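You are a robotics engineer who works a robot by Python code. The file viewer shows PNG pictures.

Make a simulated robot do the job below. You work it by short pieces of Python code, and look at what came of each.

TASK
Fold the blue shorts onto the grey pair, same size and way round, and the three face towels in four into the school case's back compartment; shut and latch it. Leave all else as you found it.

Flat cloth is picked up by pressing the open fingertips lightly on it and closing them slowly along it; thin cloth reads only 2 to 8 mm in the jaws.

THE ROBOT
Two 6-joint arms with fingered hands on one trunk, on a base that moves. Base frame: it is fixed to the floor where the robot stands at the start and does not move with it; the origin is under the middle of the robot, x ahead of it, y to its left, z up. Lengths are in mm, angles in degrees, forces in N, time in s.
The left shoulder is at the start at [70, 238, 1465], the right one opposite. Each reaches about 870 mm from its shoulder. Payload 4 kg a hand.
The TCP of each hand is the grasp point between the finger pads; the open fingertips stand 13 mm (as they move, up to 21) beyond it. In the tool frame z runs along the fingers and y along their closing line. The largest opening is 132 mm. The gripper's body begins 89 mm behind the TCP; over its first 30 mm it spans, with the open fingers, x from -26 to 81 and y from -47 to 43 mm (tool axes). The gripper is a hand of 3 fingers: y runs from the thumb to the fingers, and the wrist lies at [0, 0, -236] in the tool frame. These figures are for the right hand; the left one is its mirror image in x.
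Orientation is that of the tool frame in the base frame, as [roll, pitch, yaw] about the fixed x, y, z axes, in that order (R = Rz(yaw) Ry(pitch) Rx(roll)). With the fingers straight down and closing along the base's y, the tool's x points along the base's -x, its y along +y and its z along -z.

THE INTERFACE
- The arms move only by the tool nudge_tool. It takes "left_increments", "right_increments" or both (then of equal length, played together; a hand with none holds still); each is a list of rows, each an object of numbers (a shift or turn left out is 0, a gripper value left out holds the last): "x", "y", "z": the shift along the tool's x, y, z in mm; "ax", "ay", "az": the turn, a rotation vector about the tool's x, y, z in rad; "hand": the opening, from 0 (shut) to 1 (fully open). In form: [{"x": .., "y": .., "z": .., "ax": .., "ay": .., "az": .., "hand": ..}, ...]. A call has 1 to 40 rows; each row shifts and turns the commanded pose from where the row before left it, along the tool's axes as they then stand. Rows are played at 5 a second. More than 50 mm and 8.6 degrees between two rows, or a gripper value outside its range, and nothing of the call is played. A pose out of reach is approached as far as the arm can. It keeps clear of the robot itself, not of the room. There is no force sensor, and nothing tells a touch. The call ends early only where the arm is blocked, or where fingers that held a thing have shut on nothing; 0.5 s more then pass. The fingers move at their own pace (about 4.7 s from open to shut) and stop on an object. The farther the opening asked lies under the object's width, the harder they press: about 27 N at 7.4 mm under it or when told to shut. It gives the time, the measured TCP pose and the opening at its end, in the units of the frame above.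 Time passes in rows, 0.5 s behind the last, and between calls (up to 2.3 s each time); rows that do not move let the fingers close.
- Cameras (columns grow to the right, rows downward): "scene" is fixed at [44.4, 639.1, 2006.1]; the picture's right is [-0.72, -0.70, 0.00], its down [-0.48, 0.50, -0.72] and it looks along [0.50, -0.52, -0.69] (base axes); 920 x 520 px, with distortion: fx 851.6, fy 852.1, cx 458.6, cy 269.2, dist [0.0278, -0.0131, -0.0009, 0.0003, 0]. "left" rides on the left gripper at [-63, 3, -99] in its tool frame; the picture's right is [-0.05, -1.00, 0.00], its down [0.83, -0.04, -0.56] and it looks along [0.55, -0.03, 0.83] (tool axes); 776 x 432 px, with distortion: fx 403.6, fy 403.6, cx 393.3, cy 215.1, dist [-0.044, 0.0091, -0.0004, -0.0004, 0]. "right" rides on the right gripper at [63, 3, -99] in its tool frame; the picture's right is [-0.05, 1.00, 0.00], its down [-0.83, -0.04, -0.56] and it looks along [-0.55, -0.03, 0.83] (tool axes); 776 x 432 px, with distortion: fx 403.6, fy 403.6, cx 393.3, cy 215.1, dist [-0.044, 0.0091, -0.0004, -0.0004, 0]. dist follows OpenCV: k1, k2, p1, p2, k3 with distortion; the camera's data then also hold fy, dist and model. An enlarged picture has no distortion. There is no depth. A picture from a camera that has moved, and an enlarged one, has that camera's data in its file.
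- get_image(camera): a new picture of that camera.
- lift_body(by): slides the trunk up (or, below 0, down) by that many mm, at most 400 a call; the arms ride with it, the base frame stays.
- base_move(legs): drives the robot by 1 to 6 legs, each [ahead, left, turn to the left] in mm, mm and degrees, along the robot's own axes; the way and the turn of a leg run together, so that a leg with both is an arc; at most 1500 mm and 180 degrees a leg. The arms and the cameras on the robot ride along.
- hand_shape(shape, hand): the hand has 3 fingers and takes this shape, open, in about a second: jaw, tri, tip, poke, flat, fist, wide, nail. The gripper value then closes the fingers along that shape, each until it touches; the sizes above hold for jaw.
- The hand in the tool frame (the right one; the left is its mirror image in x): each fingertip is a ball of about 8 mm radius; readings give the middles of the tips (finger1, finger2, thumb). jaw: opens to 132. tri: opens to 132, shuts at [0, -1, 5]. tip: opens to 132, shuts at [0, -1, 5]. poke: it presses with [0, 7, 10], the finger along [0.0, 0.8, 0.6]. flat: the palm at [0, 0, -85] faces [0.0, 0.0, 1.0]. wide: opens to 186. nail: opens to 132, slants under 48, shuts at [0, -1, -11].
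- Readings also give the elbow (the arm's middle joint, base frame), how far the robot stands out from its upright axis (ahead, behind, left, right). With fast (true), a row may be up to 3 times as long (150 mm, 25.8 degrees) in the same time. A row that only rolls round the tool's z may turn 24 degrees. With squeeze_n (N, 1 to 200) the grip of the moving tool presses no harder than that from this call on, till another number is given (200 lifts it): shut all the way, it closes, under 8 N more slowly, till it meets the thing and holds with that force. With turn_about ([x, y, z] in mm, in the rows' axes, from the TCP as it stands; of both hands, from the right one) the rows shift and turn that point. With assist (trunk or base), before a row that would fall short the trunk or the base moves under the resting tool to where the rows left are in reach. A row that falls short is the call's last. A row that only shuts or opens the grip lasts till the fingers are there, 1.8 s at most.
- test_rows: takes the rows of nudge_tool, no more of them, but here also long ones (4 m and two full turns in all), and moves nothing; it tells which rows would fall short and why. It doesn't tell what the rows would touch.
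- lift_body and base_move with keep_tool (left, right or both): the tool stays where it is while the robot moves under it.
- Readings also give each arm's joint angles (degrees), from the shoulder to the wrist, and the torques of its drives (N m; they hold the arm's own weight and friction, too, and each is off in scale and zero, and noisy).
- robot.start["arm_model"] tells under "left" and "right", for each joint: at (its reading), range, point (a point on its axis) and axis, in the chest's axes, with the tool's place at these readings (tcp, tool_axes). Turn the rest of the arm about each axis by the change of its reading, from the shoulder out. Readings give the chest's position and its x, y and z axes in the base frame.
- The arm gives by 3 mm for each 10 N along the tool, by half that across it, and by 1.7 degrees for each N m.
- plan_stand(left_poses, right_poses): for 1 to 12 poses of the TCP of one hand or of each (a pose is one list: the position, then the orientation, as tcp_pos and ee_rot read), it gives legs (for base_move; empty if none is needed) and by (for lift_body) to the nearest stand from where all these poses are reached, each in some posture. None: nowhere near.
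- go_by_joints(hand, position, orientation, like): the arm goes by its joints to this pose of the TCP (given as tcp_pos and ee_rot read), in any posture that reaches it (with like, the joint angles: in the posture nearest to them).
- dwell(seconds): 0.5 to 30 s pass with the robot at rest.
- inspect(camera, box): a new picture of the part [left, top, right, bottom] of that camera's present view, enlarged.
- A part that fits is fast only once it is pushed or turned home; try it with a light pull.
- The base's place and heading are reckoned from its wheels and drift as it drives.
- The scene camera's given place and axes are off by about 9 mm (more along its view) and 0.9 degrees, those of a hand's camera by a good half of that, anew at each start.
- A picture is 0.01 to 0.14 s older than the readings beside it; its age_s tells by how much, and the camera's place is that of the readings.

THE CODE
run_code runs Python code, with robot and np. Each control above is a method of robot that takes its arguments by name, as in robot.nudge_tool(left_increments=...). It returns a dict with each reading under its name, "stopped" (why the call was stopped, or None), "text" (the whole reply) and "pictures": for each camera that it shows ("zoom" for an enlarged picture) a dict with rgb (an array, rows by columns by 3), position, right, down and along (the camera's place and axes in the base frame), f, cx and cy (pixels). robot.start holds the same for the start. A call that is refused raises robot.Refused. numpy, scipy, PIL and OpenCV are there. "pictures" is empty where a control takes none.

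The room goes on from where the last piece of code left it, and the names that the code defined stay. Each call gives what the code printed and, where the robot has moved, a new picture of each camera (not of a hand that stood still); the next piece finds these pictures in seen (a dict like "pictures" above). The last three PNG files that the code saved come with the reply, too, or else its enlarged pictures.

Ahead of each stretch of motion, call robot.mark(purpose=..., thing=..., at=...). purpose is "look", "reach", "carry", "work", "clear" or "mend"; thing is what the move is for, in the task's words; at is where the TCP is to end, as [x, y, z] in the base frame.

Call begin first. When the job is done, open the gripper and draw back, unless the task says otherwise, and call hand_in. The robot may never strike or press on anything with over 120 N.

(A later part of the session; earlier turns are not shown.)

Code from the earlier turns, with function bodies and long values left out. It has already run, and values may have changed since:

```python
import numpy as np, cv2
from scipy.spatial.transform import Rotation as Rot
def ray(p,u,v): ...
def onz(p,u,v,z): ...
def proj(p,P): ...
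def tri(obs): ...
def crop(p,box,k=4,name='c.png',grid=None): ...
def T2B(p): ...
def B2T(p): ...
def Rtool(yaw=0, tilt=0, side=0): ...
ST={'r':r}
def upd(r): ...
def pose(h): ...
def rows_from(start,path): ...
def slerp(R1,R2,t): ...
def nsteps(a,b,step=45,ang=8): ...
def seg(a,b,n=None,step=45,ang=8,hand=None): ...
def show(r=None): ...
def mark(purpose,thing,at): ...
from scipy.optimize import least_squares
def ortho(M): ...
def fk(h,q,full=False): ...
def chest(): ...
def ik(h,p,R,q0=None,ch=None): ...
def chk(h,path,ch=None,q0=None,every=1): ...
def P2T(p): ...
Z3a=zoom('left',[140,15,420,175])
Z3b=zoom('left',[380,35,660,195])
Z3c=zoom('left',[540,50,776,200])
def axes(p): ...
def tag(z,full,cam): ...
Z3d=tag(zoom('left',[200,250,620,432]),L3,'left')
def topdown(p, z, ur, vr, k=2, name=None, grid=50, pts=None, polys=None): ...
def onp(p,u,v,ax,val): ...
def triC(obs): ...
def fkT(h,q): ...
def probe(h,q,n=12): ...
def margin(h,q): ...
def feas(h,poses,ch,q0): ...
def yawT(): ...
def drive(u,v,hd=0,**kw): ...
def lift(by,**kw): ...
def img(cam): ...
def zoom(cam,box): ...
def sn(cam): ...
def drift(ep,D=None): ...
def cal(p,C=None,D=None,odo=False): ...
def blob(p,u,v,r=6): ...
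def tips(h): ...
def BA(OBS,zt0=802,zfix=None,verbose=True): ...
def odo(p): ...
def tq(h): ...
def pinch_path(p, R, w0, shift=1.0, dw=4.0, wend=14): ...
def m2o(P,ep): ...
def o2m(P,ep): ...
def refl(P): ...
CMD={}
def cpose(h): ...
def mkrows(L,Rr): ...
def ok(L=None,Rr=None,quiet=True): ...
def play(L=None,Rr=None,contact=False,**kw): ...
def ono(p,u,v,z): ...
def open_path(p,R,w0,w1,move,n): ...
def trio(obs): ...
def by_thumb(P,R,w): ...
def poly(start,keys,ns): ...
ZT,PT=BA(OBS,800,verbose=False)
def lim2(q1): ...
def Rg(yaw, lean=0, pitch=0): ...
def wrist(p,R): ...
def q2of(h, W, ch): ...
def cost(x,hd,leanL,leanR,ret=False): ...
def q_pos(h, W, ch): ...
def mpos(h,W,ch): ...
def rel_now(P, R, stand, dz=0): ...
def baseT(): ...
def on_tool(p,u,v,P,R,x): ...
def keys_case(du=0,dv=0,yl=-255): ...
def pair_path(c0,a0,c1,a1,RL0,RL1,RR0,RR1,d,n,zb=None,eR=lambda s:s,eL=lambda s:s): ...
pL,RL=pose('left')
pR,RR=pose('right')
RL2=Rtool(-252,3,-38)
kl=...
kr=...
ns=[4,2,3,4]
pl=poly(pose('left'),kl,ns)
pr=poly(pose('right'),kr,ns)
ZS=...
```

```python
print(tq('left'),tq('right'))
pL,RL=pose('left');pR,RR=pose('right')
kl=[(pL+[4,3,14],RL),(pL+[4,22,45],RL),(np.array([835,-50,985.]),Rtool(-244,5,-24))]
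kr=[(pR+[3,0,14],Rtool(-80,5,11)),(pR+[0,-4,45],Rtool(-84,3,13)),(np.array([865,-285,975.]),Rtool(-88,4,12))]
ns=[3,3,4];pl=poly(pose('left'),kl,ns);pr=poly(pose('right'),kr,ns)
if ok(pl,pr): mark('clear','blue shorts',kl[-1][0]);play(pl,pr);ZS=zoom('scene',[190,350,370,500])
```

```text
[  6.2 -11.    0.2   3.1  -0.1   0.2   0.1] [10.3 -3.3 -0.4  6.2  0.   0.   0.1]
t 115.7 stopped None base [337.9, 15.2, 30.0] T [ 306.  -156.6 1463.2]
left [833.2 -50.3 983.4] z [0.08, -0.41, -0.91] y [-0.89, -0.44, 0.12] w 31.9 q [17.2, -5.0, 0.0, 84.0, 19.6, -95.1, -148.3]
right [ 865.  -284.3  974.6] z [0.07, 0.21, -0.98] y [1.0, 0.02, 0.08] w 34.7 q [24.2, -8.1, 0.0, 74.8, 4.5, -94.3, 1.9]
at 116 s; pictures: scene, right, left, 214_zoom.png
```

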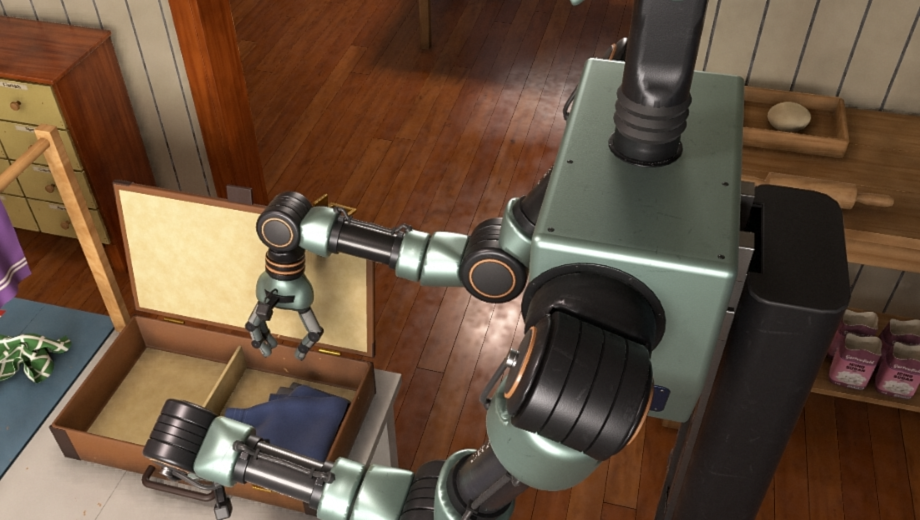

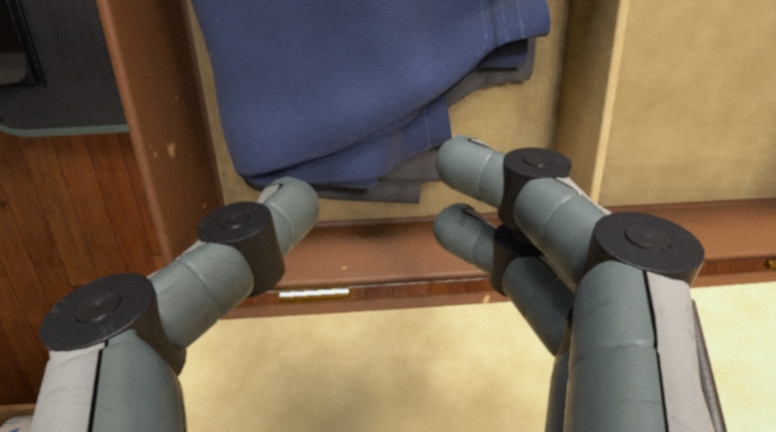

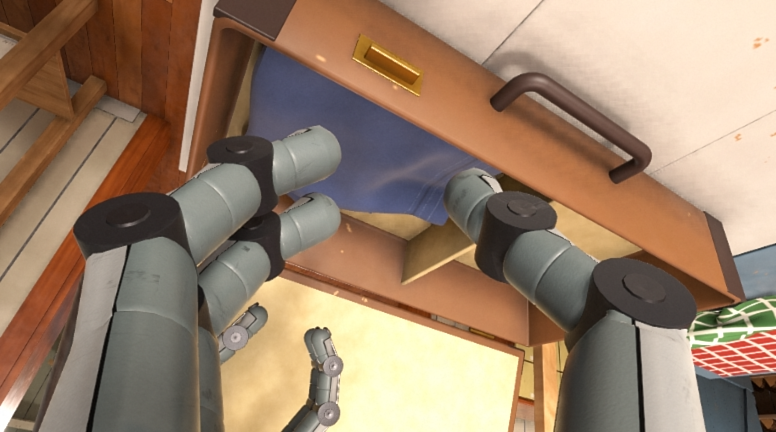

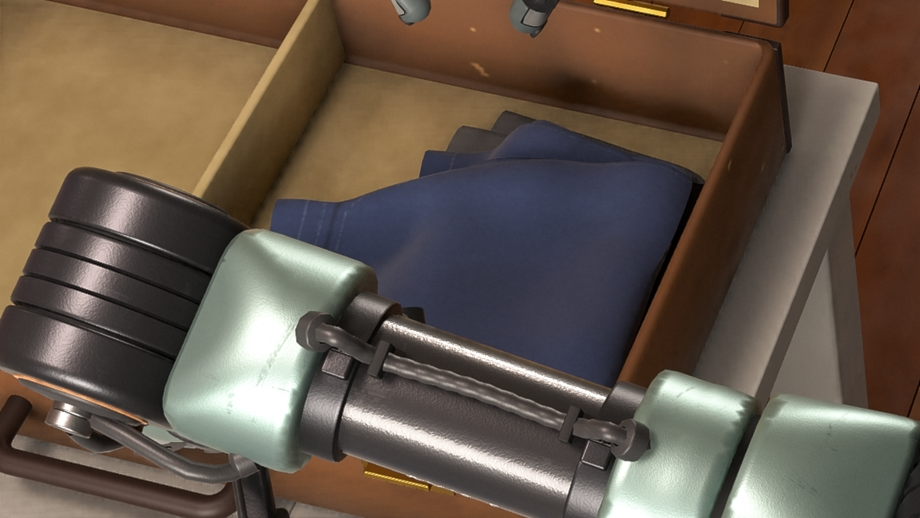

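```python
def Rz(a): return Rot.from_euler('z',a,degrees=True).as_matrix()
def Rr(tilt,yin): return Rz(yin)@Rtool(-90,tilt)
st=(400,-128,0)
hL=(np.array([1135,-35,1297.]),Rr(65,-16));hR=(np.array([1135,-220,1297.]),Rr(65,16))
tL=rel_now(*hL,st);tR=rel_now(*hR,st)
pL=pose('left');pR=pose('right')
mL=(np.array([900,-20,1130.]),Rz(-25)@Rtool(-150,32,-12))
pl=seg(pL,mL,11,hand=46/132)+seg(mL,tL,11,hand=46/132);pr=seg(pR,(np.array([930,-285,1130.]),Rz(12)@Rtool(-92,32,10)),11,hand=46/132);pr+=seg(pr[-1],tR,11,hand=46/132)
print(nsteps(pL,mL),nsteps(mL,tL));chk('left',pl,every=4);chk('right',pr,every=4)
if ok(pl,pr):
    mark('reach','purple face towel',hL[0]);play(pl,pr);drive(*st)
```

```text
9 9
0 [839.2 -47.6 996.7] [  17.8   -4.2   84.9   21.3  -95.  -141.7] err 0.0
4 [ 863.5  -36.5 1050. ] [  18.7   -1.9   92.2   25.   -95.2 -114.4] err 0.0
8 [ 887.8  -25.5 1103.3] [ 20.8  -1.4  98.2  23.4 -95.7 -87.2] err 0.0
12 [ 925.   -27.9 1160.4] [ 24.2  -2.2 100.8  22.3 -91.6 -63.1] err 0.0
16 [ 975.   -43.8 1221.1] [ 27.4  -5.9 100.6  18.3 -80.7 -42.5] err 0.0
20 [1025.   -59.6 1281.8] [ 31.8 -13.4  97.3   5.5 -68.9 -21.2] err 0.0
21 [1037.5  -63.6 1297. ] [ 33.4 -15.5  95.6   1.1 -65.9 -15.3] err 0.0
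0 [ 870.9 -284.4  988.7] [ 24.3  -8.2  76.7   4.5 -94.2   1.4] err 0.0
4 [ 894.6 -284.6 1045.2] [ 23.3  -8.8  87.    4.5 -94.2  -0.8] err 0.0
8 [ 918.2 -284.9 1101.7] [ 23.8  -9.1  94.4   5.1 -92.7  -2.9] err 0.0
12 [ 949.5 -278.4 1160.4] [ 25.6 -10.8  98.5   4.  -88.   -5.9] err 0.0
16 [ 988.6 -265.1 1221.1] [ 28.6 -13.6  99.    1.6 -79.4 -10.1] err 0.0
20 [1027.7 -251.9 1281.8] [ 32.3 -15.4  96.6   0.9 -68.8 -14.2] err 0.0
21 [1037.5 -248.6 1297. ] [ 33.4 -15.7  95.5   1.  -65.8 -15.3] err 0.0
["right hand would fall short: row 15, 16, 17, 18, 19, 20, 21 (row 15: the arm would meet the robot's body; short by 15.0 mm and 3.0 degrees; the last pose is in reach with the trunk moved by -100.0 mm; with assist the robot looks for a place from which the rows are in reach)"]
at 116 s; pictures: scene
```

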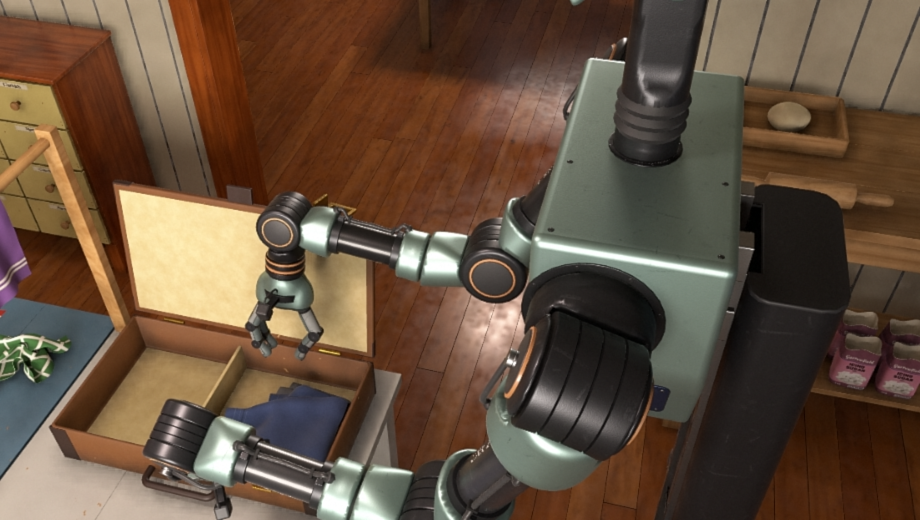

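```python
hL=(np.array([1140,-35,1294.]),Rr(65,-24));hR=(np.array([1140,-220,1294.]),Rr(65,24))
tL=rel_now(*hL,st);tR=rel_now(*hR,st)
pl=seg(pL,mL,9,hand=46/132)+seg(mL,tL,9,hand=46/132);mR=(np.array([930,-285,1130.]),Rz(20)@Rtool(-92,32,10));pr=seg(pR,mR,9,hand=46/132)+seg(mR,tR,9,hand=46/132)
if ok(pl,pr):
    mark('reach','purple face towel',hL[0]);play(pl,pr);drive(*st);ZS=zoom('scene',[150,330,430,520])
```

```text
t 120.0 stopped None base [337.9, 15.2, 30.0] T [ 306.4 -156.9 1463.3]
left [1042.   -65.  1294.4] z [0.83, -0.37, -0.42] y [0.38, -0.17, 0.91] w 45.4 q [34.9, -10.1, 0.0, 93.7, 13.8, -67.5, -21.1]
right [1041.4 -248.  1294.4] z [0.83, 0.36, -0.42] y [0.39, 0.17, 0.91] w 45.6 q [34.8, -10.6, 0.0, 93.9, 13.1, -67.6, -20.9]
t 121.8 stopped None base [408.8, 91.2, 30.0] T [ 405.6 -127.7 1463.2]
left [1140.9  -36.4 1293.7] z [0.83, -0.37, -0.42] y [0.38, -0.18, 0.91] w 45.4 q [34.9, -10.1, 0.0, 93.9, 13.9, -67.5, -21.2]
right [1139.9 -220.1 1294. ] z [0.83, 0.36, -0.42] y [0.39, 0.17, 0.91] w 45.6 q [34.8, -10.5, 0.0, 94.1, 13.1, -67.8, -20.8]
baseT [ 402.1 -127.7   -0.1]
at 122 s; pictures: scene, right, left, 221_zoom.png
```

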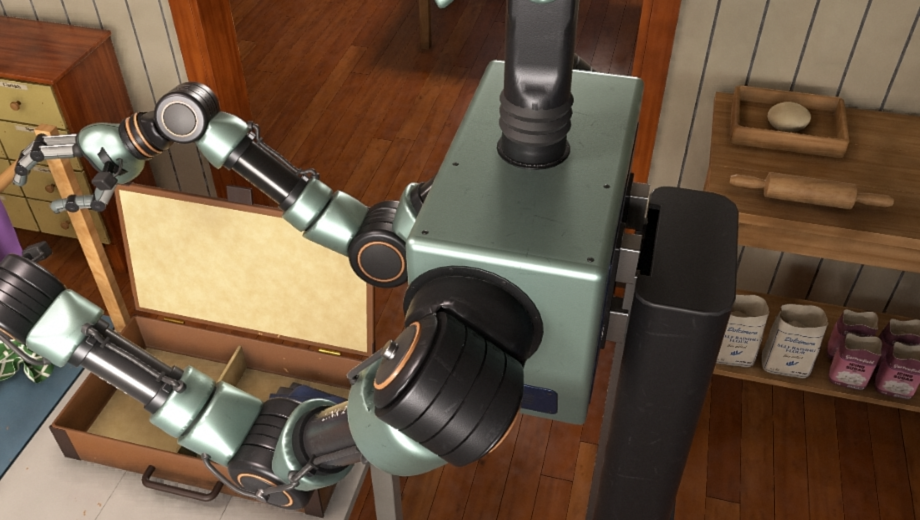

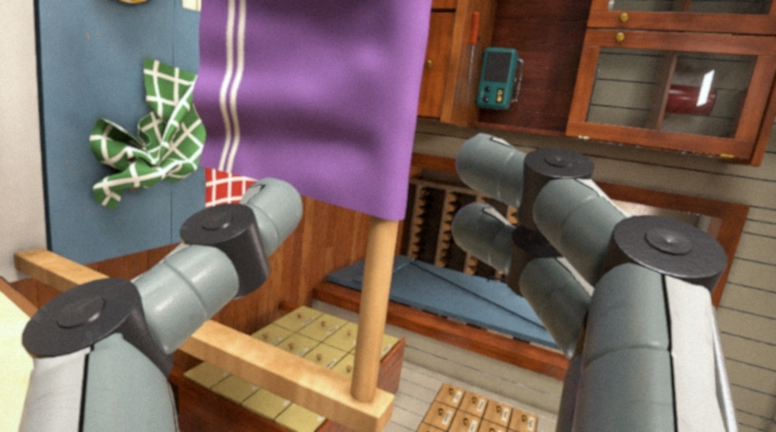

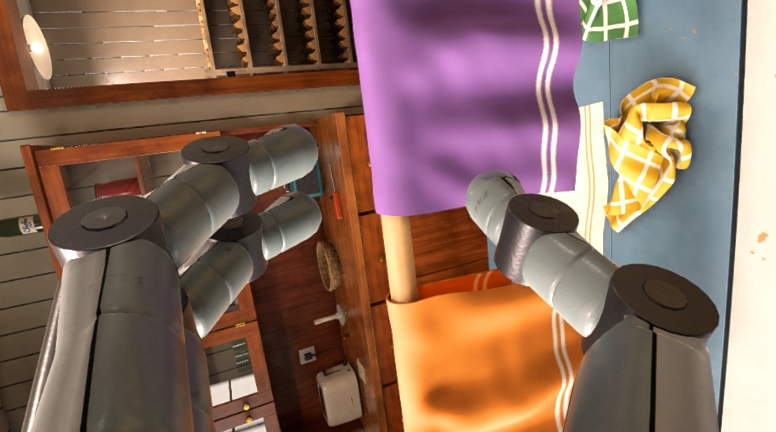

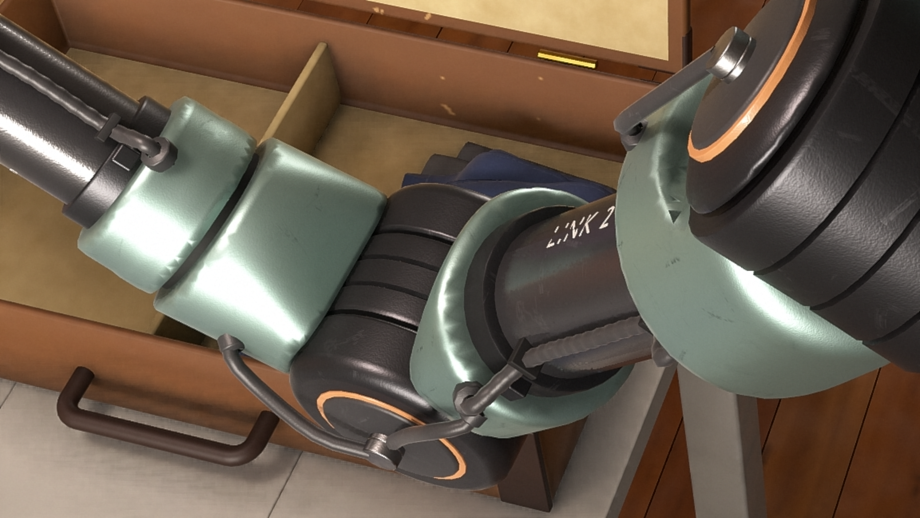

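```python
L20=sn('left');R20=sn('right')
ZLa=zoom('left',[330,190,620,350]);ZRa=zoom('right',[250,190,500,432]);ZRb=zoom('right',[0,150,260,300])
print('left post foot',onp(Z3d,54,140,2,799.7),onp(Z3d,71,140,2,799.7),onp(Z3d,77,124,2,799.7))
print('I',ono(L20,763,238,799.7),PT['I'])
```

```text
left post foot [1252.6  624.1  799.7] [1253.8  606.4  799.7] [1276.9  607.1  799.7]
I [1259.   106.9  799.7] [1261.   109.2  799.7]
at 122 s; pictures: 223_zoom.png, 224_zoom.png, 225_zoom.png
```

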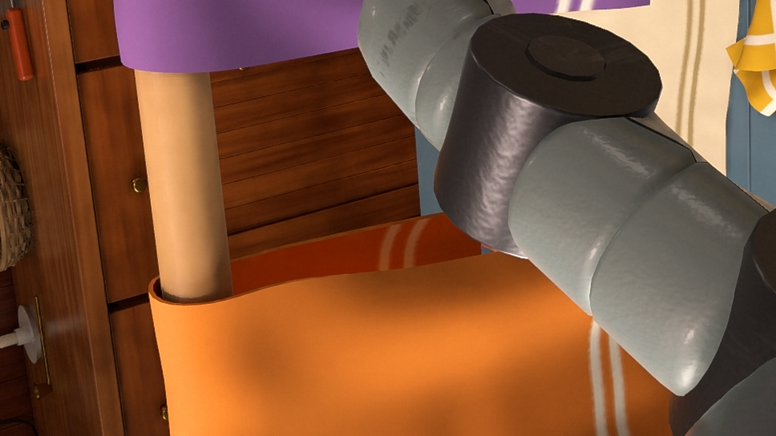

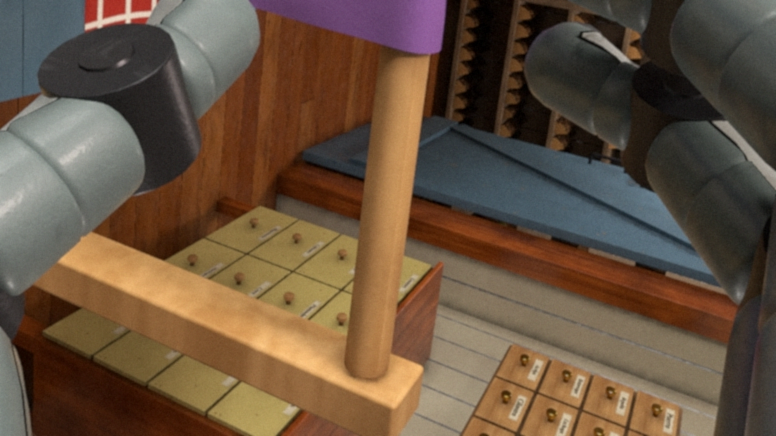

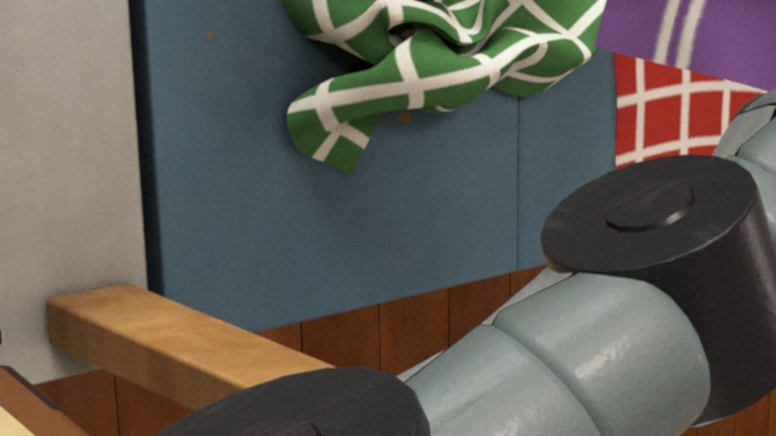

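```python
def tang(p,u,v,c,useodo=True,off=(0,0)):
    o,r=ray(odo(p) if useodo else cal(p),u,v);o=o[[0,2]]-np.array(off);r=r[[0,2]]/np.linalg.norm(r[[0,2]])
    return (np.array(c)-o)@np.array([r[1],-r[0]])   # >0: axis lies below the ray
TG=[(ZLa,138,90,1),(ZLa,159,275,1),(ZLa,211,90,-1),(ZLa,230,270,-1),(ZRa,428,65,1),(ZRa,391,350,1),(ZRa,380,60,-1),(ZRa,347,345,-1)]
TG2=[(Z3a,710,111,1),(Z3a,710,150,-1),(Z3b,650,98,1),(Z3b,650,138,-1)]
def f(x): return [tang(p,u,v,x[:2])-s*x[2] for p,u,v,s in TG]+[tang(p,u,v,x[:2],False,(2,0))-s*x[2] for p,u,v,s in TG2]
s=least_squares(f,[1266,1240,10]);print(s.x,s.fun)
print('right post foot',ono(ZRb,48,301,799.7),ono(ZRb,130,285,799.7),ono(ZRb,48,344,799.7))
def f(x): return [tang(p,u,v,[1264,x[0]])-s*x[1] for p,u,v,s in TG]
s=least_squares(f,[1240,10]);print(s.x,s.fun)
def onu(p,u,v,val,ax=0):
    o,r=ray(odo(p),u,v);return o+r*(val-o[ax])/r[ax]
print('post top',onu(ZRa,391,408,1252),onu(ZRa,424,366,1276))
print('purple L edge',onu(L20,380,214,1260),'R edge',onu(R20,401,220,1260))
print('front hem',triC([(Z3c,191,361),(dict(L20,ep=3),575,191)]),onu(R20,199,164,1251))
for n,z,uv in (('purple front',Z3c,(191,361)),('green front',Z3a,(628,396)),('orange front',Z3b,(59,346))): print(n,onp(z,*uv,0,1251))
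for n,z,uv in (('purple back',Z3c,(218,292)),('green back',Z3a,(647,332))): print(n,onp(z,*uv,0,1280))
print('orange stripes front',onu(ZLa,597,325,1251),'back',onu(ZLa,392,226,1278),onu(ZLa,421,222,1278),'front2',onu(ZLa,615,345,1251))
```

```text
[1274.9 1238.3    9.2] [ 0.2  0.7  0.2  0.4 -0.6 -0.3 -0.3 -0.1 -0.5 -0.2  0.5  0. ]
right post foot [1253.4 -384.8  799.7] [1279.6 -384.3  799.7] [1252.3 -402.3  799.7]
[1243.     8.8] [ 0.1  0.6  0.1  0.2 -0.5 -0.2 -0.2 -0. ]
post top [1252.  -385.8 1260. ] [1276.  -381.9 1262.5]
purple L edge [1260.    -7.2 1254.7] R edge [1260.  -251.1 1255.4]
front hem (array([1256.6,    9. , 1096.2]), [0.7, 0.7]) [1251.  -240.5 1092.5]
purple front [1251.    12.  1098.9]
green front [1251.   357.2 1096.9]
orange front [1251.   310.2 1098.3]
purple back [1280.    -3.7 1126.2]
green back [1280.   348.8 1122.2]
orange stripes front [1251.    93.8 1124. ] back [1278.    58.2 1174. ] [1278.    59.5 1163.8] front2 [1251.   102.2 1117.3]
at 122 s; pictures: none, as the robot has not moved
```

```python
RAIL=np.array([1265.5,0,1242.3])
def railpose(v,back,tilt,yin,rail=None):
    rail=RAIL if rail is None else rail
    a=np.array([np.sin(np.radians(tilt)),0,-np.cos(np.radians(tilt))])
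    return (rail+[0,v,0]-a*back,Rr(tilt,yin))
aL=railpose(-37,36,65,-7);aR=railpose(-221,36,65,7)
pl=seg(pose('left'),aL,5);pr=seg(pose('right'),aR,5)
chk('left',pl+[railpose(-37,-5,65,-4)],every=2)
if ok(pl,pr):
    mark('reach','purple face towel',aL[0]);play(pl,pr)
```

```text
0 [1159.3  -36.6 1286.5] [ 36.7 -11.2  88.4   9.7 -63.  -18.8] err 0.0
2 [1196.1  -36.8 1272. ] [ 40.7 -13.1  77.9   0.5 -54.7 -11.6] err 0.0
4 [1232.9  -37.  1257.5] [ 46.6 -14.3  64.  -10.2 -46.1  -0.4] err 0.0
5 [1270.   -37.  1240.2] [ 55.6 -13.4  44.5 -16.6 -36.1   9.6] err 0.0
t 124.0 stopped None base [408.6, 91.0, 30.0] T [ 404.1 -128.2 1463.3]
left [1232.7  -36.8 1257.4] z [0.9, -0.11, -0.42] y [0.42, -0.06, 0.91] w 45.4 q [46.1, -14.3, 0.0, 65.1, -9.9, -46.3, -1.0]
right [1232.8 -221.3 1258.2] z [0.9, 0.12, -0.42] y [0.42, 0.05, 0.91] w 45.6 q [46.3, -14.2, 0.0, 64.9, -9.3, -46.6, -1.1]
at 124 s; pictures: scene, right, left
```

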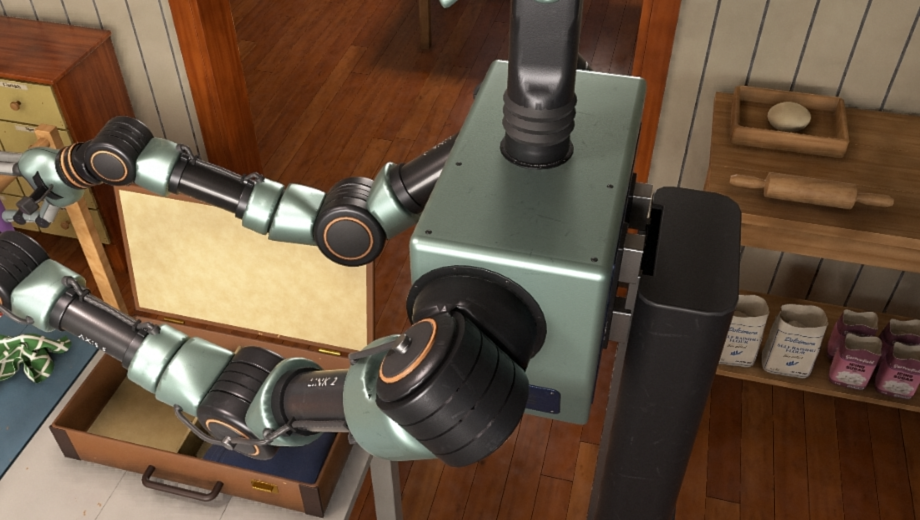

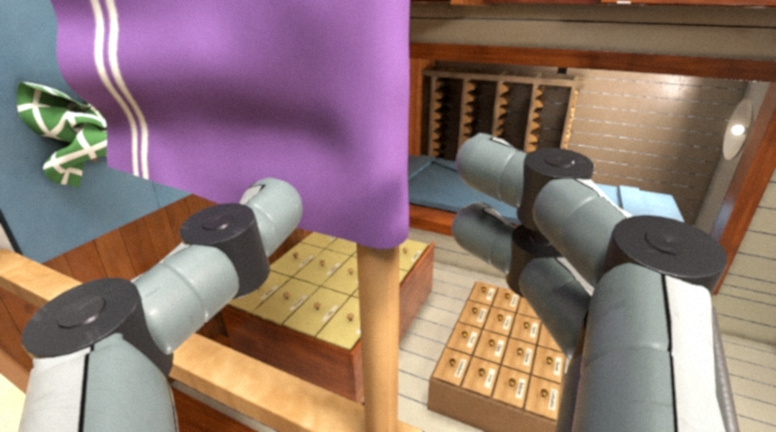

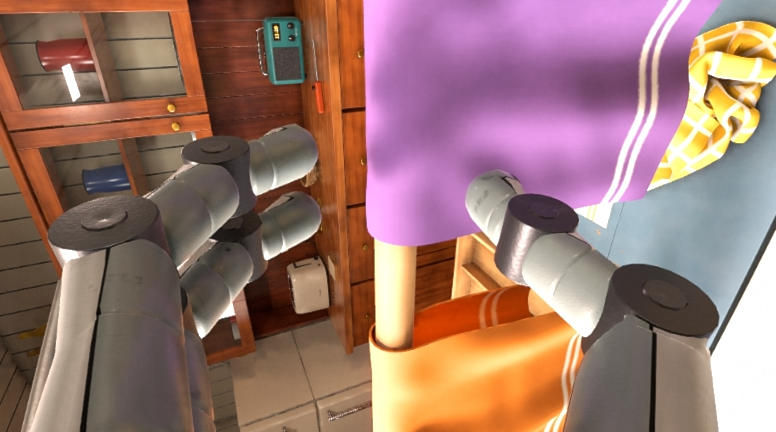

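```python
L21=sn('left');R21=sn('right')
ZLb=zoom('left',[330,220,600,372]);ZRc=zoom('right',[290,220,520,350])
def edges(p,row,x0,x1):
    g=p['rgb'][row-2:row+3].astype(float).mean(0);d=np.linalg.norm(np.diff(g,axis=0),axis=1);i=x0+np.argmax(d[x0:x1]);w=d[i-1:i+2];return i+.5+(w[2]-w[0])/w.sum()
for nm,p0,p1,r0,r1 in (('L',L20,L21,[(230,378,392,1),(230,405,418,-1),(285,384,396,1),(285,409,422,-1)],[(260,368,382,1),(260,408,422,-1),(320,370,384,1),(320,406,420,-1)]),('R',R20,R21,[(240,388,400,1),(240,360,374,-1),(380,372,384,1),(380,348,360,-1)],[(270,392,406,1),(270,351,365,-1),(370,391,405,1),(370,356,370,-1)])):
    TGx=[(p0,edges(p0,r,a,b),r,s) for r,a,b,s in r0]+[(p1,edges(p1,r,a,b),r,s) for r,a,b,s in r1]
    s=least_squares(lambda x:[tang(p,u,v,x[:2])-s*x[2] for p,u,v,s in TGx],[1266,1240,10]);print(nm,s.x,s.fun,[round(t[1],1) for t in TGx])
print(trio([(L20,411,214),(L21,416,245)]),trio([(L20,415,301),(L21,412,347)]),trio([(R20,394,221),(R21,396,247)]))
print('hem',trio([(R20,199,164),(R21,108,165)]),trio([(L20,575,191),(L21,644,198)]))
```

```text
L [1254.  1247.6    8.5] [ 0.4 -0.1  0.4 -0.1 -0.4  0.2 -0.3  0. ] [np.float64(381.8), np.float64(410.3), np.float64(388.7), np.float64(416.4), np.float64(374.1), np.float64(415.7), np.float64(374.9), np.float64(413.6)]
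R [1261.2 1243.6    8.7] [ 0.2 -0.1 -0.1 -0.   0.   0.1 -0.2 -0. ] [np.float64(395.7), np.float64(367.7), np.float64(376.6), np.float64(351.4), np.float64(399.2), np.float64(357.3), np.float64(397.6), np.float64(361.8)]
(array([1251.9,   -5. , 1238.5]), [0.9, 0.9]) (array([1255.8,   53.8, 1238.3]), [1.1, 1.1]) (array([1262.1, -253.2, 1250.7]), [0.5, 0.5])
hem (array([1253.2, -240.8, 1089.9]), [0.2, 0.2]) (array([1258.2,    4.8, 1092.3]), [0.2, 0.2])
at 124 s; pictures: 229_zoom.png, 230_zoom.png
```

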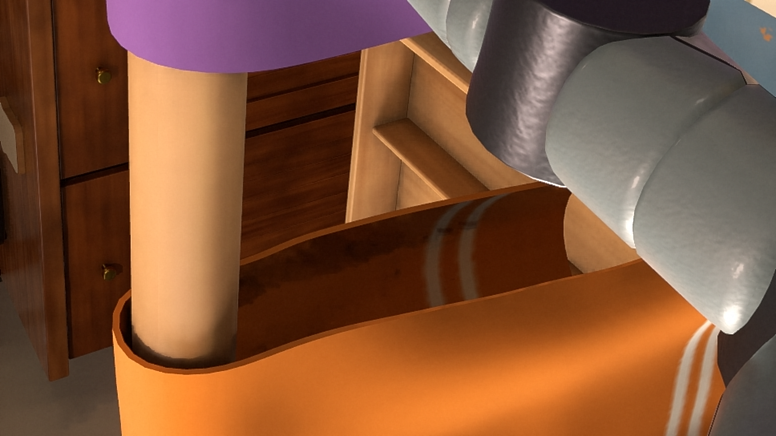

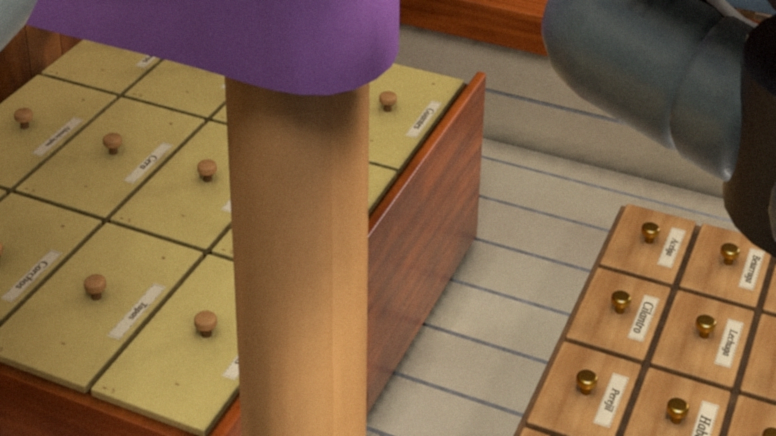

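```python
RAIL=np.array([1265,0,1242.5])
gL=railpose(-37,-2,65,-3);gR=railpose(-221,-2,65,3)
pl=seg(pose('left'),gL,5);pr=seg(pose('right'),gR,5)
pl+=[(gL[0],gL[1],0.)]*2;pr+=[(gR[0],gR[1],0.)]*2
if ok(pl,pr):
    mark('reach','purple face towel',gL[0]);play(pl,pr,contact=True,squeeze_n=8);print(ST['r']['left_fingertips'],ST['r']['right_fingertips'],tq('left'),tq('right'))
```

```text
t 127.9 stopped None base [408.7, 91.0, 30.0] T [ 404.7 -128.2 1463.3]
left [1266.9  -37.8 1242.2] z [0.9, -0.05, -0.42] y [0.42, -0.02, 0.91] w 9.2 q [54.2, -14.1, 0.0, 47.6, -18.4, -38.0, 10.9]
right [1267.  -221.  1241.8] z [0.91, 0.04, -0.42] y [0.42, 0.03, 0.91] w 10.4 q [54.1, -14.1, 0.0, 47.4, -18.9, -37.5, 10.9]
[[-12.3, 13.3, 5.7], [12.1, 11.8, 7.0], [-0.3, -18.6, 5.1]] [[12.9, 13.9, 7.2], [-12.7, 13.1, 5.9], [-0.1, -17.7, 4.5]] [15.2 -2.2  0.1  3.7 -0.1  0.2  0.1] [16.1 -3.  -0.4  5.8 -0.2  0.2  0.1]
at 128 s; pictures: scene, right, left
```

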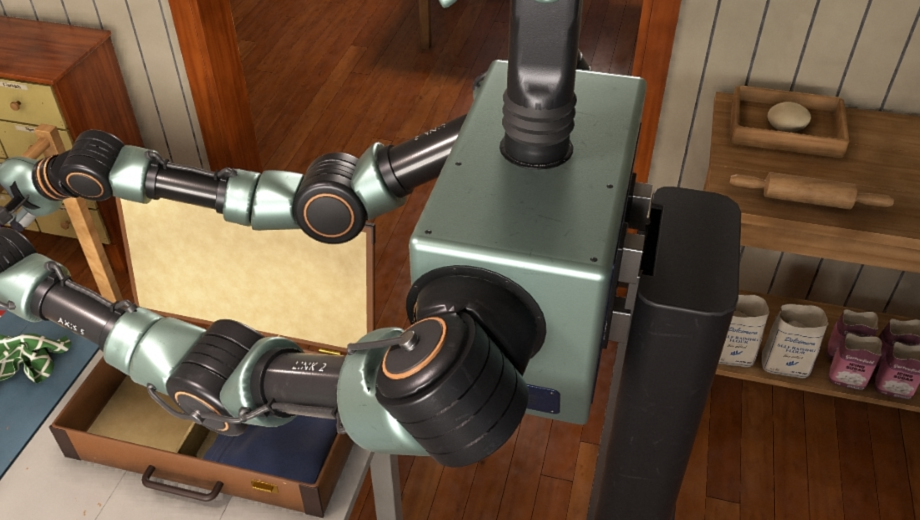

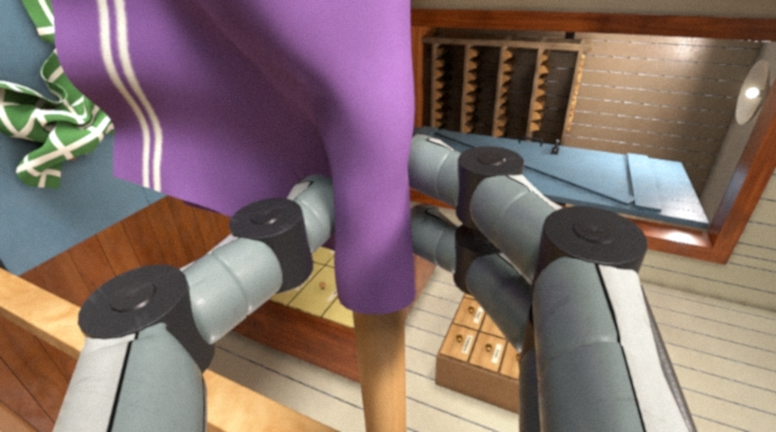

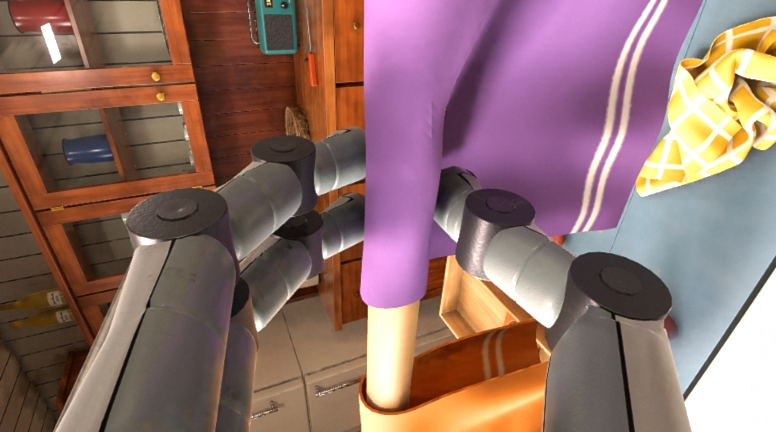

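```python
def backpath(vs,b0,b1,n,tilt,yin,hand=0.):
    return [[railpose(v,b0+(b1-b0)*i/n,tilt,s*yin)+(hand,) for i in range(1,n+1)] for v,s in zip(vs,(-1,1))]
pl,pr=backpath((-37,-221),-2,11,6,65,3)
mark('work','purple face towel',pl[-1][0]);play(pl,pr,contact=True,squeeze_n=4);print(ST['r']['left_fingertips'],ST['r']['right_fingertips'],tq('left'),tq('right'))
```

```text
t 129.8 stopped None base [408.0, 88.0, 29.9] T [ 399.  -128.2 1463.4]
left [1250.5  -38.1 1251.1] z [0.91, -0.05, -0.42] y [0.42, -0.02, 0.91] w 7.0 q [51.3, -14.8, 0.0, 53.9, -18.0, -41.2, 9.0]
right [1250.5 -221.1 1250. ] z [0.91, 0.04, -0.42] y [0.42, 0.03, 0.91] w 7.6 q [51.1, -14.8, 0.0, 53.9, -18.3, -40.7, 8.9]
[[-11.8, 7.0, 3.8], [12.0, 7.5, 6.1], [-0.3, -12.8, 2.8]] [[12.2, 8.9, 4.0], [-11.8, 9.2, 4.8], [0.0, -12.0, 2.8]] [14.9 -0.9  0.1  2.8 -0.1  0.5  0.1] [15.9 -2.1 -0.4  5.2 -0.3  0.3  0.1]
at 130 s; pictures: scene, right, left
```

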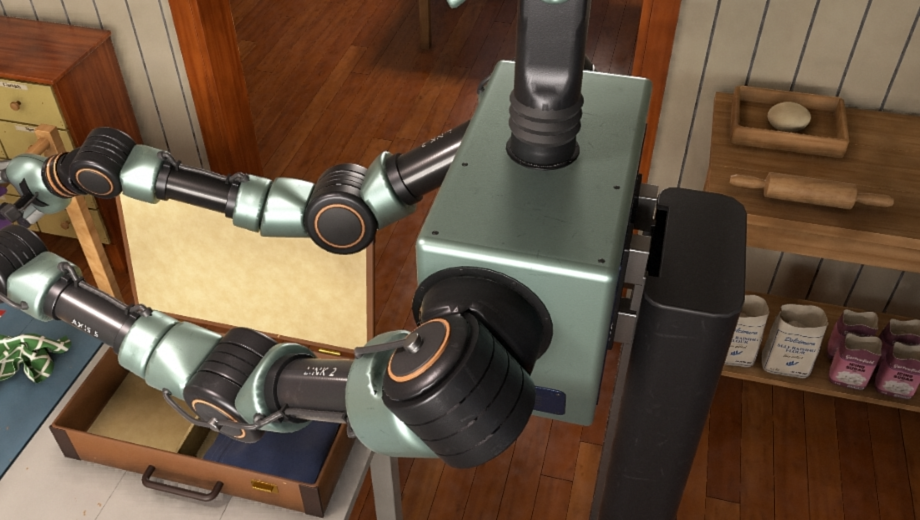

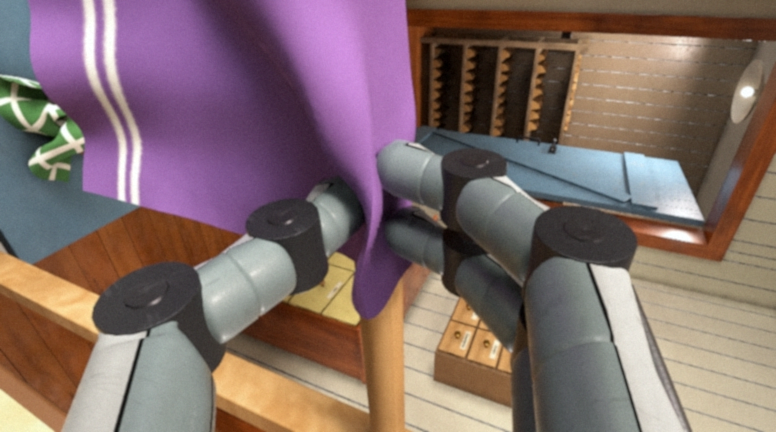

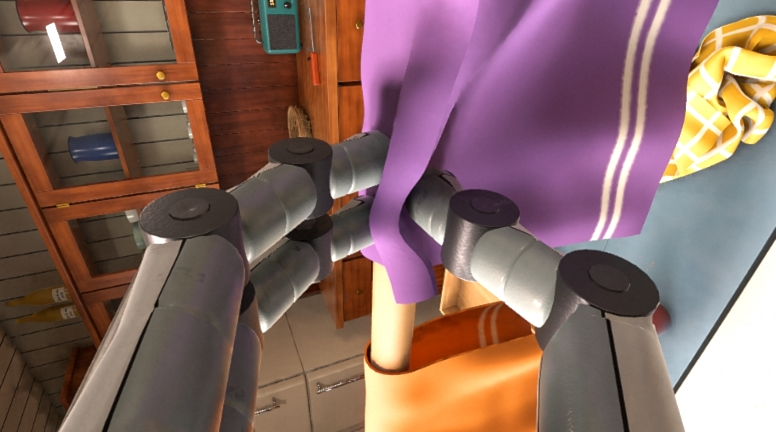

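```python
cL=pose('left');cR=pose('right');CMD.clear()
kl=[(cL[0]+[-5,0,3],cL[1],0.),(cL[0]+[-6,0,4],cL[1],0.),(np.array([1180,-37,1285.]),Rr(62,-17),0.),(np.array([1100,-37,1275.]),Rr(55,-26),0.)]
kr=[(cR[0]+[-5,0,3],cR[1],0.),(cR[0]+[-6,0,4],cR[1],0.),(np.array([1180,-221,1285.]),Rr(62,17),0.),(np.array([1100,-221,1275.]),Rr(55,26),0.)]
ns=[2,2,5,7];pl=poly(cL,kl,ns);pr=poly(cR,kr,ns)
chk('left',pl,every=5)
if ok(pl,pr):
    mark('carry','purple face towel',kl[-1][0]);play(pl,pr,squeeze_n=200)
```

```text
0 [1248.   -38.1 1252.6] [ 51.5 -14.8  53.5 -18.1 -41.1   9.2] err 0.0
5 [1218.7  -37.6 1267.1] [ 46.1 -14.1  67.2  -7.7 -50.1  -3. ] err 0.0
10 [1157.1  -37.  1282.1] [ 39.8 -11.9  85.3   5.9 -67.4 -16.2] err 0.0
15 [1100.  -37. 1275.] [ 34.8 -11.2  96.7  10.4 -80.6 -20.6] err 0.0
t 135.3 stopped None base [404.7, 89.7, 29.8] T [ 402.6 -128.3 1463.3]
left [1102.9  -37.5 1271.8] z [0.73, -0.36, -0.57] y [0.52, -0.25, 0.82] w 1.4 q [34.3, -11.3, 0.0, 97.6, 10.4, -80.9, -20.5]
right [1102.5 -220.  1272.7] z [0.74, 0.36, -0.57] y [0.52, 0.24, 0.82] w 2.5 q [34.2, -11.6, 0.0, 97.8, 10.1, -80.8, -20.4]
at 135 s; pictures: scene, right, left
```

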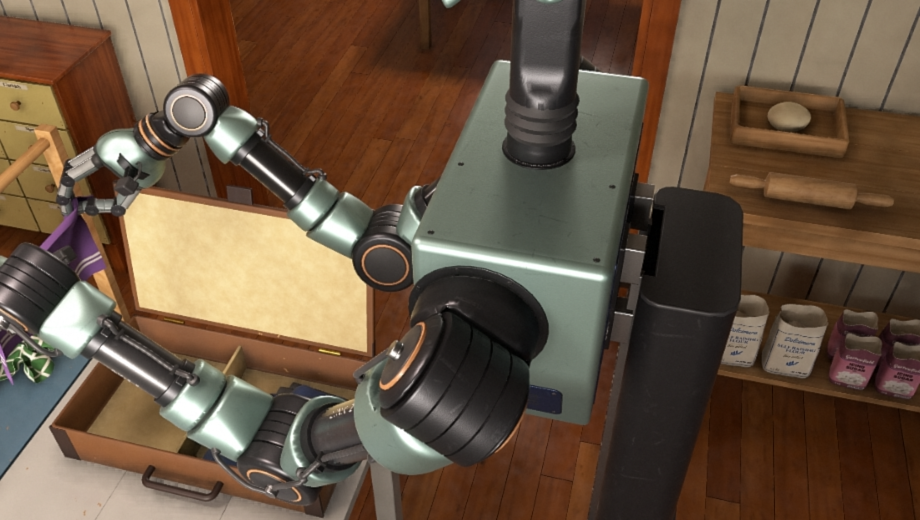

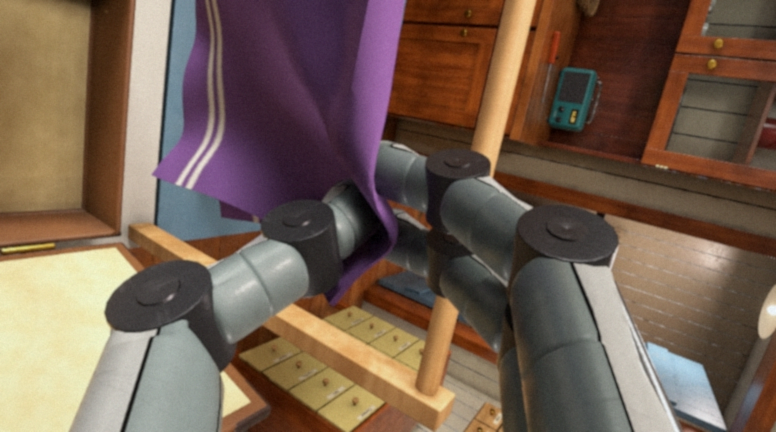

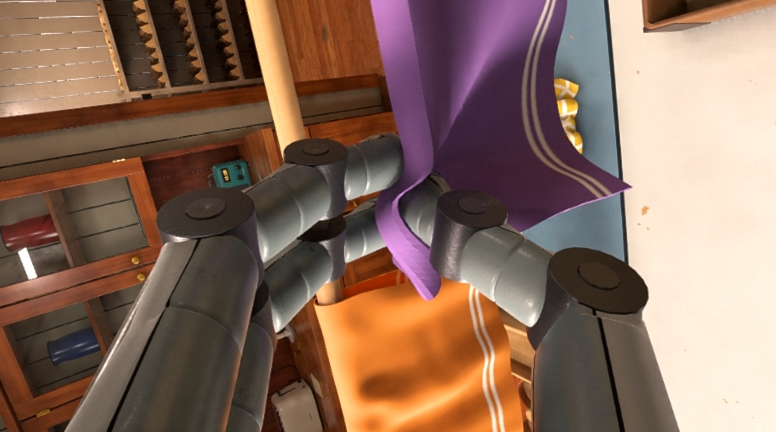

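```python
mark('carry','purple face towel',[1150,182,960]);drive(430,90,0)
b=baseT();vc=b[1]
def Rl(tilt,side,yaw=0): return Rot.from_euler('x',side,degrees=True).as_matrix()@Rz(yaw)@Rtool(-90,tilt)
def laykeys(vc,ks,half=91.5):
    return [[(np.array([u,vc+s*half,z]),Rl(t,-s*sd,-s*yi)) for u,z,t,sd,yi in ks] for s in (1,-1)]
kl,kr=laykeys(vc,[(1150,1120,52,8,8),(1150,965,52,4,2)])
ns=[5,5];pl=poly(pose('left'),kl,ns);pr=poly(pose('right'),kr,ns)
el,er=laykeys(vc,[(1140,925,50,4,2),(1085,875,46,8,2),(1028,828,42,12,2)])
chk('left',pl+el,every=2)
if ok(pl,pr): play(pl,pr)
```

```text
t 137.7 stopped None base [327.1, 292.3, 29.4] T [ 432.9   90.8 1463.3]
left [1133.7  180.  1272. ] z [0.73, -0.36, -0.57] y [0.52, -0.25, 0.82] w 1.4 q [34.4, -11.4, 0.0, 97.6, 10.4, -81.0, -20.4]
right [1133.2   -2.6 1272.8] z [0.74, 0.36, -0.57] y [0.52, 0.24, 0.82] w 2.5 q [34.4, -11.6, 0.0, 97.6, 10.0, -80.7, -20.4]
baseT [429.4  90.8  -0.2]
0 [1136.9  180.4 1241.6] [ 31.8 -12.2  95.2   7.9 -75.7 -18.1] err 0.0
2 [1143.5  181.4 1180.8] [ 27.1 -13.7  90.3   2.9 -65.5 -12.2] err 0.0
4 [1150.   182.3 1120. ] [ 24.7 -14.5  82.6  -2.3 -55.   -4. ] err 0.0
6 [1150.   182.3 1058. ] [ 23.2 -14.5  73.6  -6.5 -44.6  -0.8] err 0.0
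8 [1150.   182.3  996. ] [ 24.2 -14.1  60.9 -13.1 -33.4   6.3] err 0.0
10 [1140.   182.3  925. ] [ 28.2 -12.8  42.7 -21.8 -22.   17.4] err 0.0
12 [1028.   182.3  828. ] [ 13.7 -10.7  49.4   1.8 -20.7  -0.1] err 0.0
["left hand would fall short: row 4, 5, 6, 7, 8, 9, 10 (row 4: the arm would meet the robot's body; short by 22.0 mm and 3.0 degrees; another posture of the arm reaches the last pose; with assist the robot looks for a place from which the rows are in reach)", "right hand would fall short: row 2, 3, 4, 5, 6, 7, 8, 9, 10 (row 2: the arm would meet the robot's body; short by 13.0 mm and 2.0 degrees; the last pose is in reach with the trunk moved by -500.0 mm; with assist the robot looks for a place from which the rows are in reach)"]
at 138 s; pictures: scene, right, left
```

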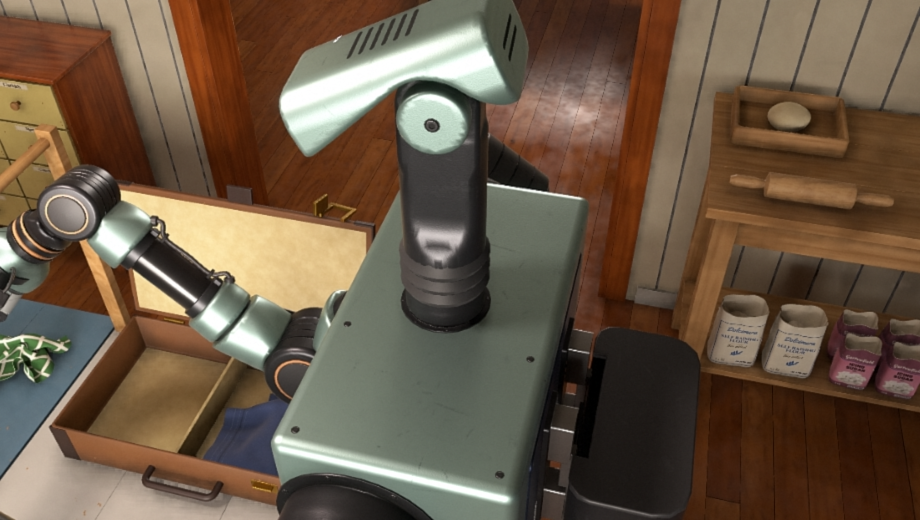

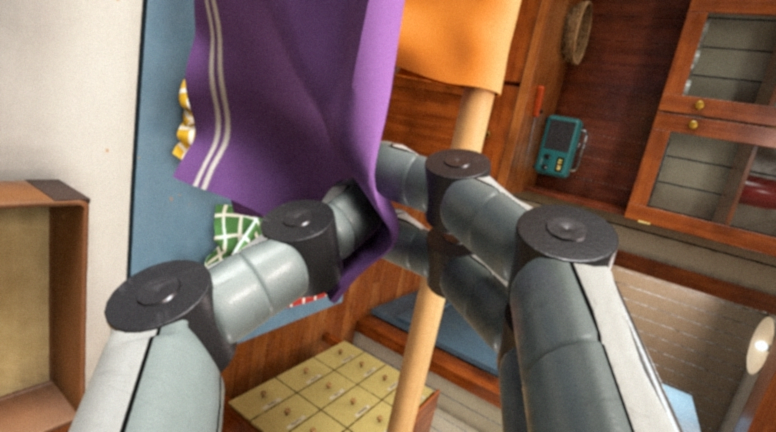

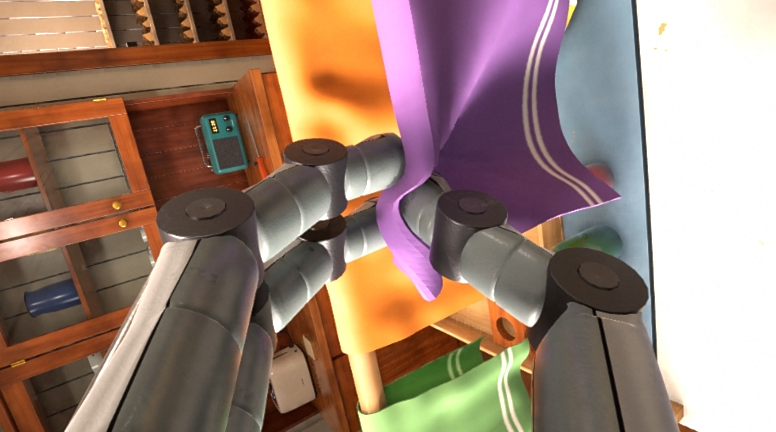

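```python
def lim2(q1): return np.interp(q1,[-30,-10,5,25,40,55],[-8.3,-9.6,-10.0,-11.0,-17.0,-22.0])
def auto_in(h,P,Rf,lo=0,hi=45,ch=None,mg=0.7):
    # least a with Rf(a) clear of the shoulder limit
    c=ch if ch is not None else list(chest()[0])+[yawT()]
    for a in np.arange(lo,hi+.1,2.):
        q,e=q_pos(h,wrist(P,Rf(a)),c)
        if q[1]-lim2(q[0])>mg: break
    return a,q,e
def laykeys(vc,ks,half=91.5,ch=None):
    L=[];R_=[]
    for u,z,t,lo in ks:
        fl=lambda a:Rl(t,-a*.35,-a);fr=lambda a:Rl(t,a*.35,a)
        a,q,e=auto_in('left',[u,vc+half,z],fl,lo,ch=ch);b,q2,e2=auto_in('right',[u,vc-half,z],fr,lo,ch=ch);a=max(a,b)
        print((u,z,t),a,q2,round(max(e,e2),1))
        L.append((np.array([u,vc+half,z]),fl(a)));R_.append((np.array([u,vc-half,z]),fr(a)))
    return L,R_
vc=89
kl,kr=laykeys(vc,[(1150,1190,48,10),(1158,1080,46,10),(1160,945,50,10),(1150,916,50,10),(1085,908,42,10),(1040,868,40,10),(995,826,38,10)])
ns=[3,3,4];pl=poly(pose('left'),kl[:3],ns);pr=poly(pose('right'),kr[:3],ns)
if ok(pl,pr): play(pl,pr)
```

```text
(1150, 1190, 48) 16.0 [ 32.2 -13.   86.5] 0.0
(1158, 1080, 46) 14.0 [ 29.3 -11.8  71.8] 0.0
(1160, 945, 50) 10.0 [ 32.  -10.5  40.6] 0.0
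(1150, 916, 50) 10.0 [ 33.4 -10.1  32.4] 0.0
(1085, 908, 42) 16.0 [19.6 -9.6 57.2] 0.0
(1040, 868, 40) 18.0 [13.9 -9.  58.5] 0.0
(995, 826, 38) 18.0 [ 9.2 -9.  57.3] 0.0
t 142.3 stopped None base [327.2, 292.1, 29.4] T [ 432.5   89.3 1463.3]
left [1159.5  178.6  945.3] z [0.75, -0.17, -0.64] y [0.63, -0.06, 0.77] w 1.4 q [30.6, -10.8, 0.0, 43.7, -1.7, -24.5, -5.7]
right [1159.1   -3.   945. ] z [0.76, 0.17, -0.63] y [0.63, 0.06, 0.77] w 2.5 q [30.8, -10.7, 0.0, 43.2, 0.0, -24.1, -7.3]
at 142 s; pictures: scene, right, left
```

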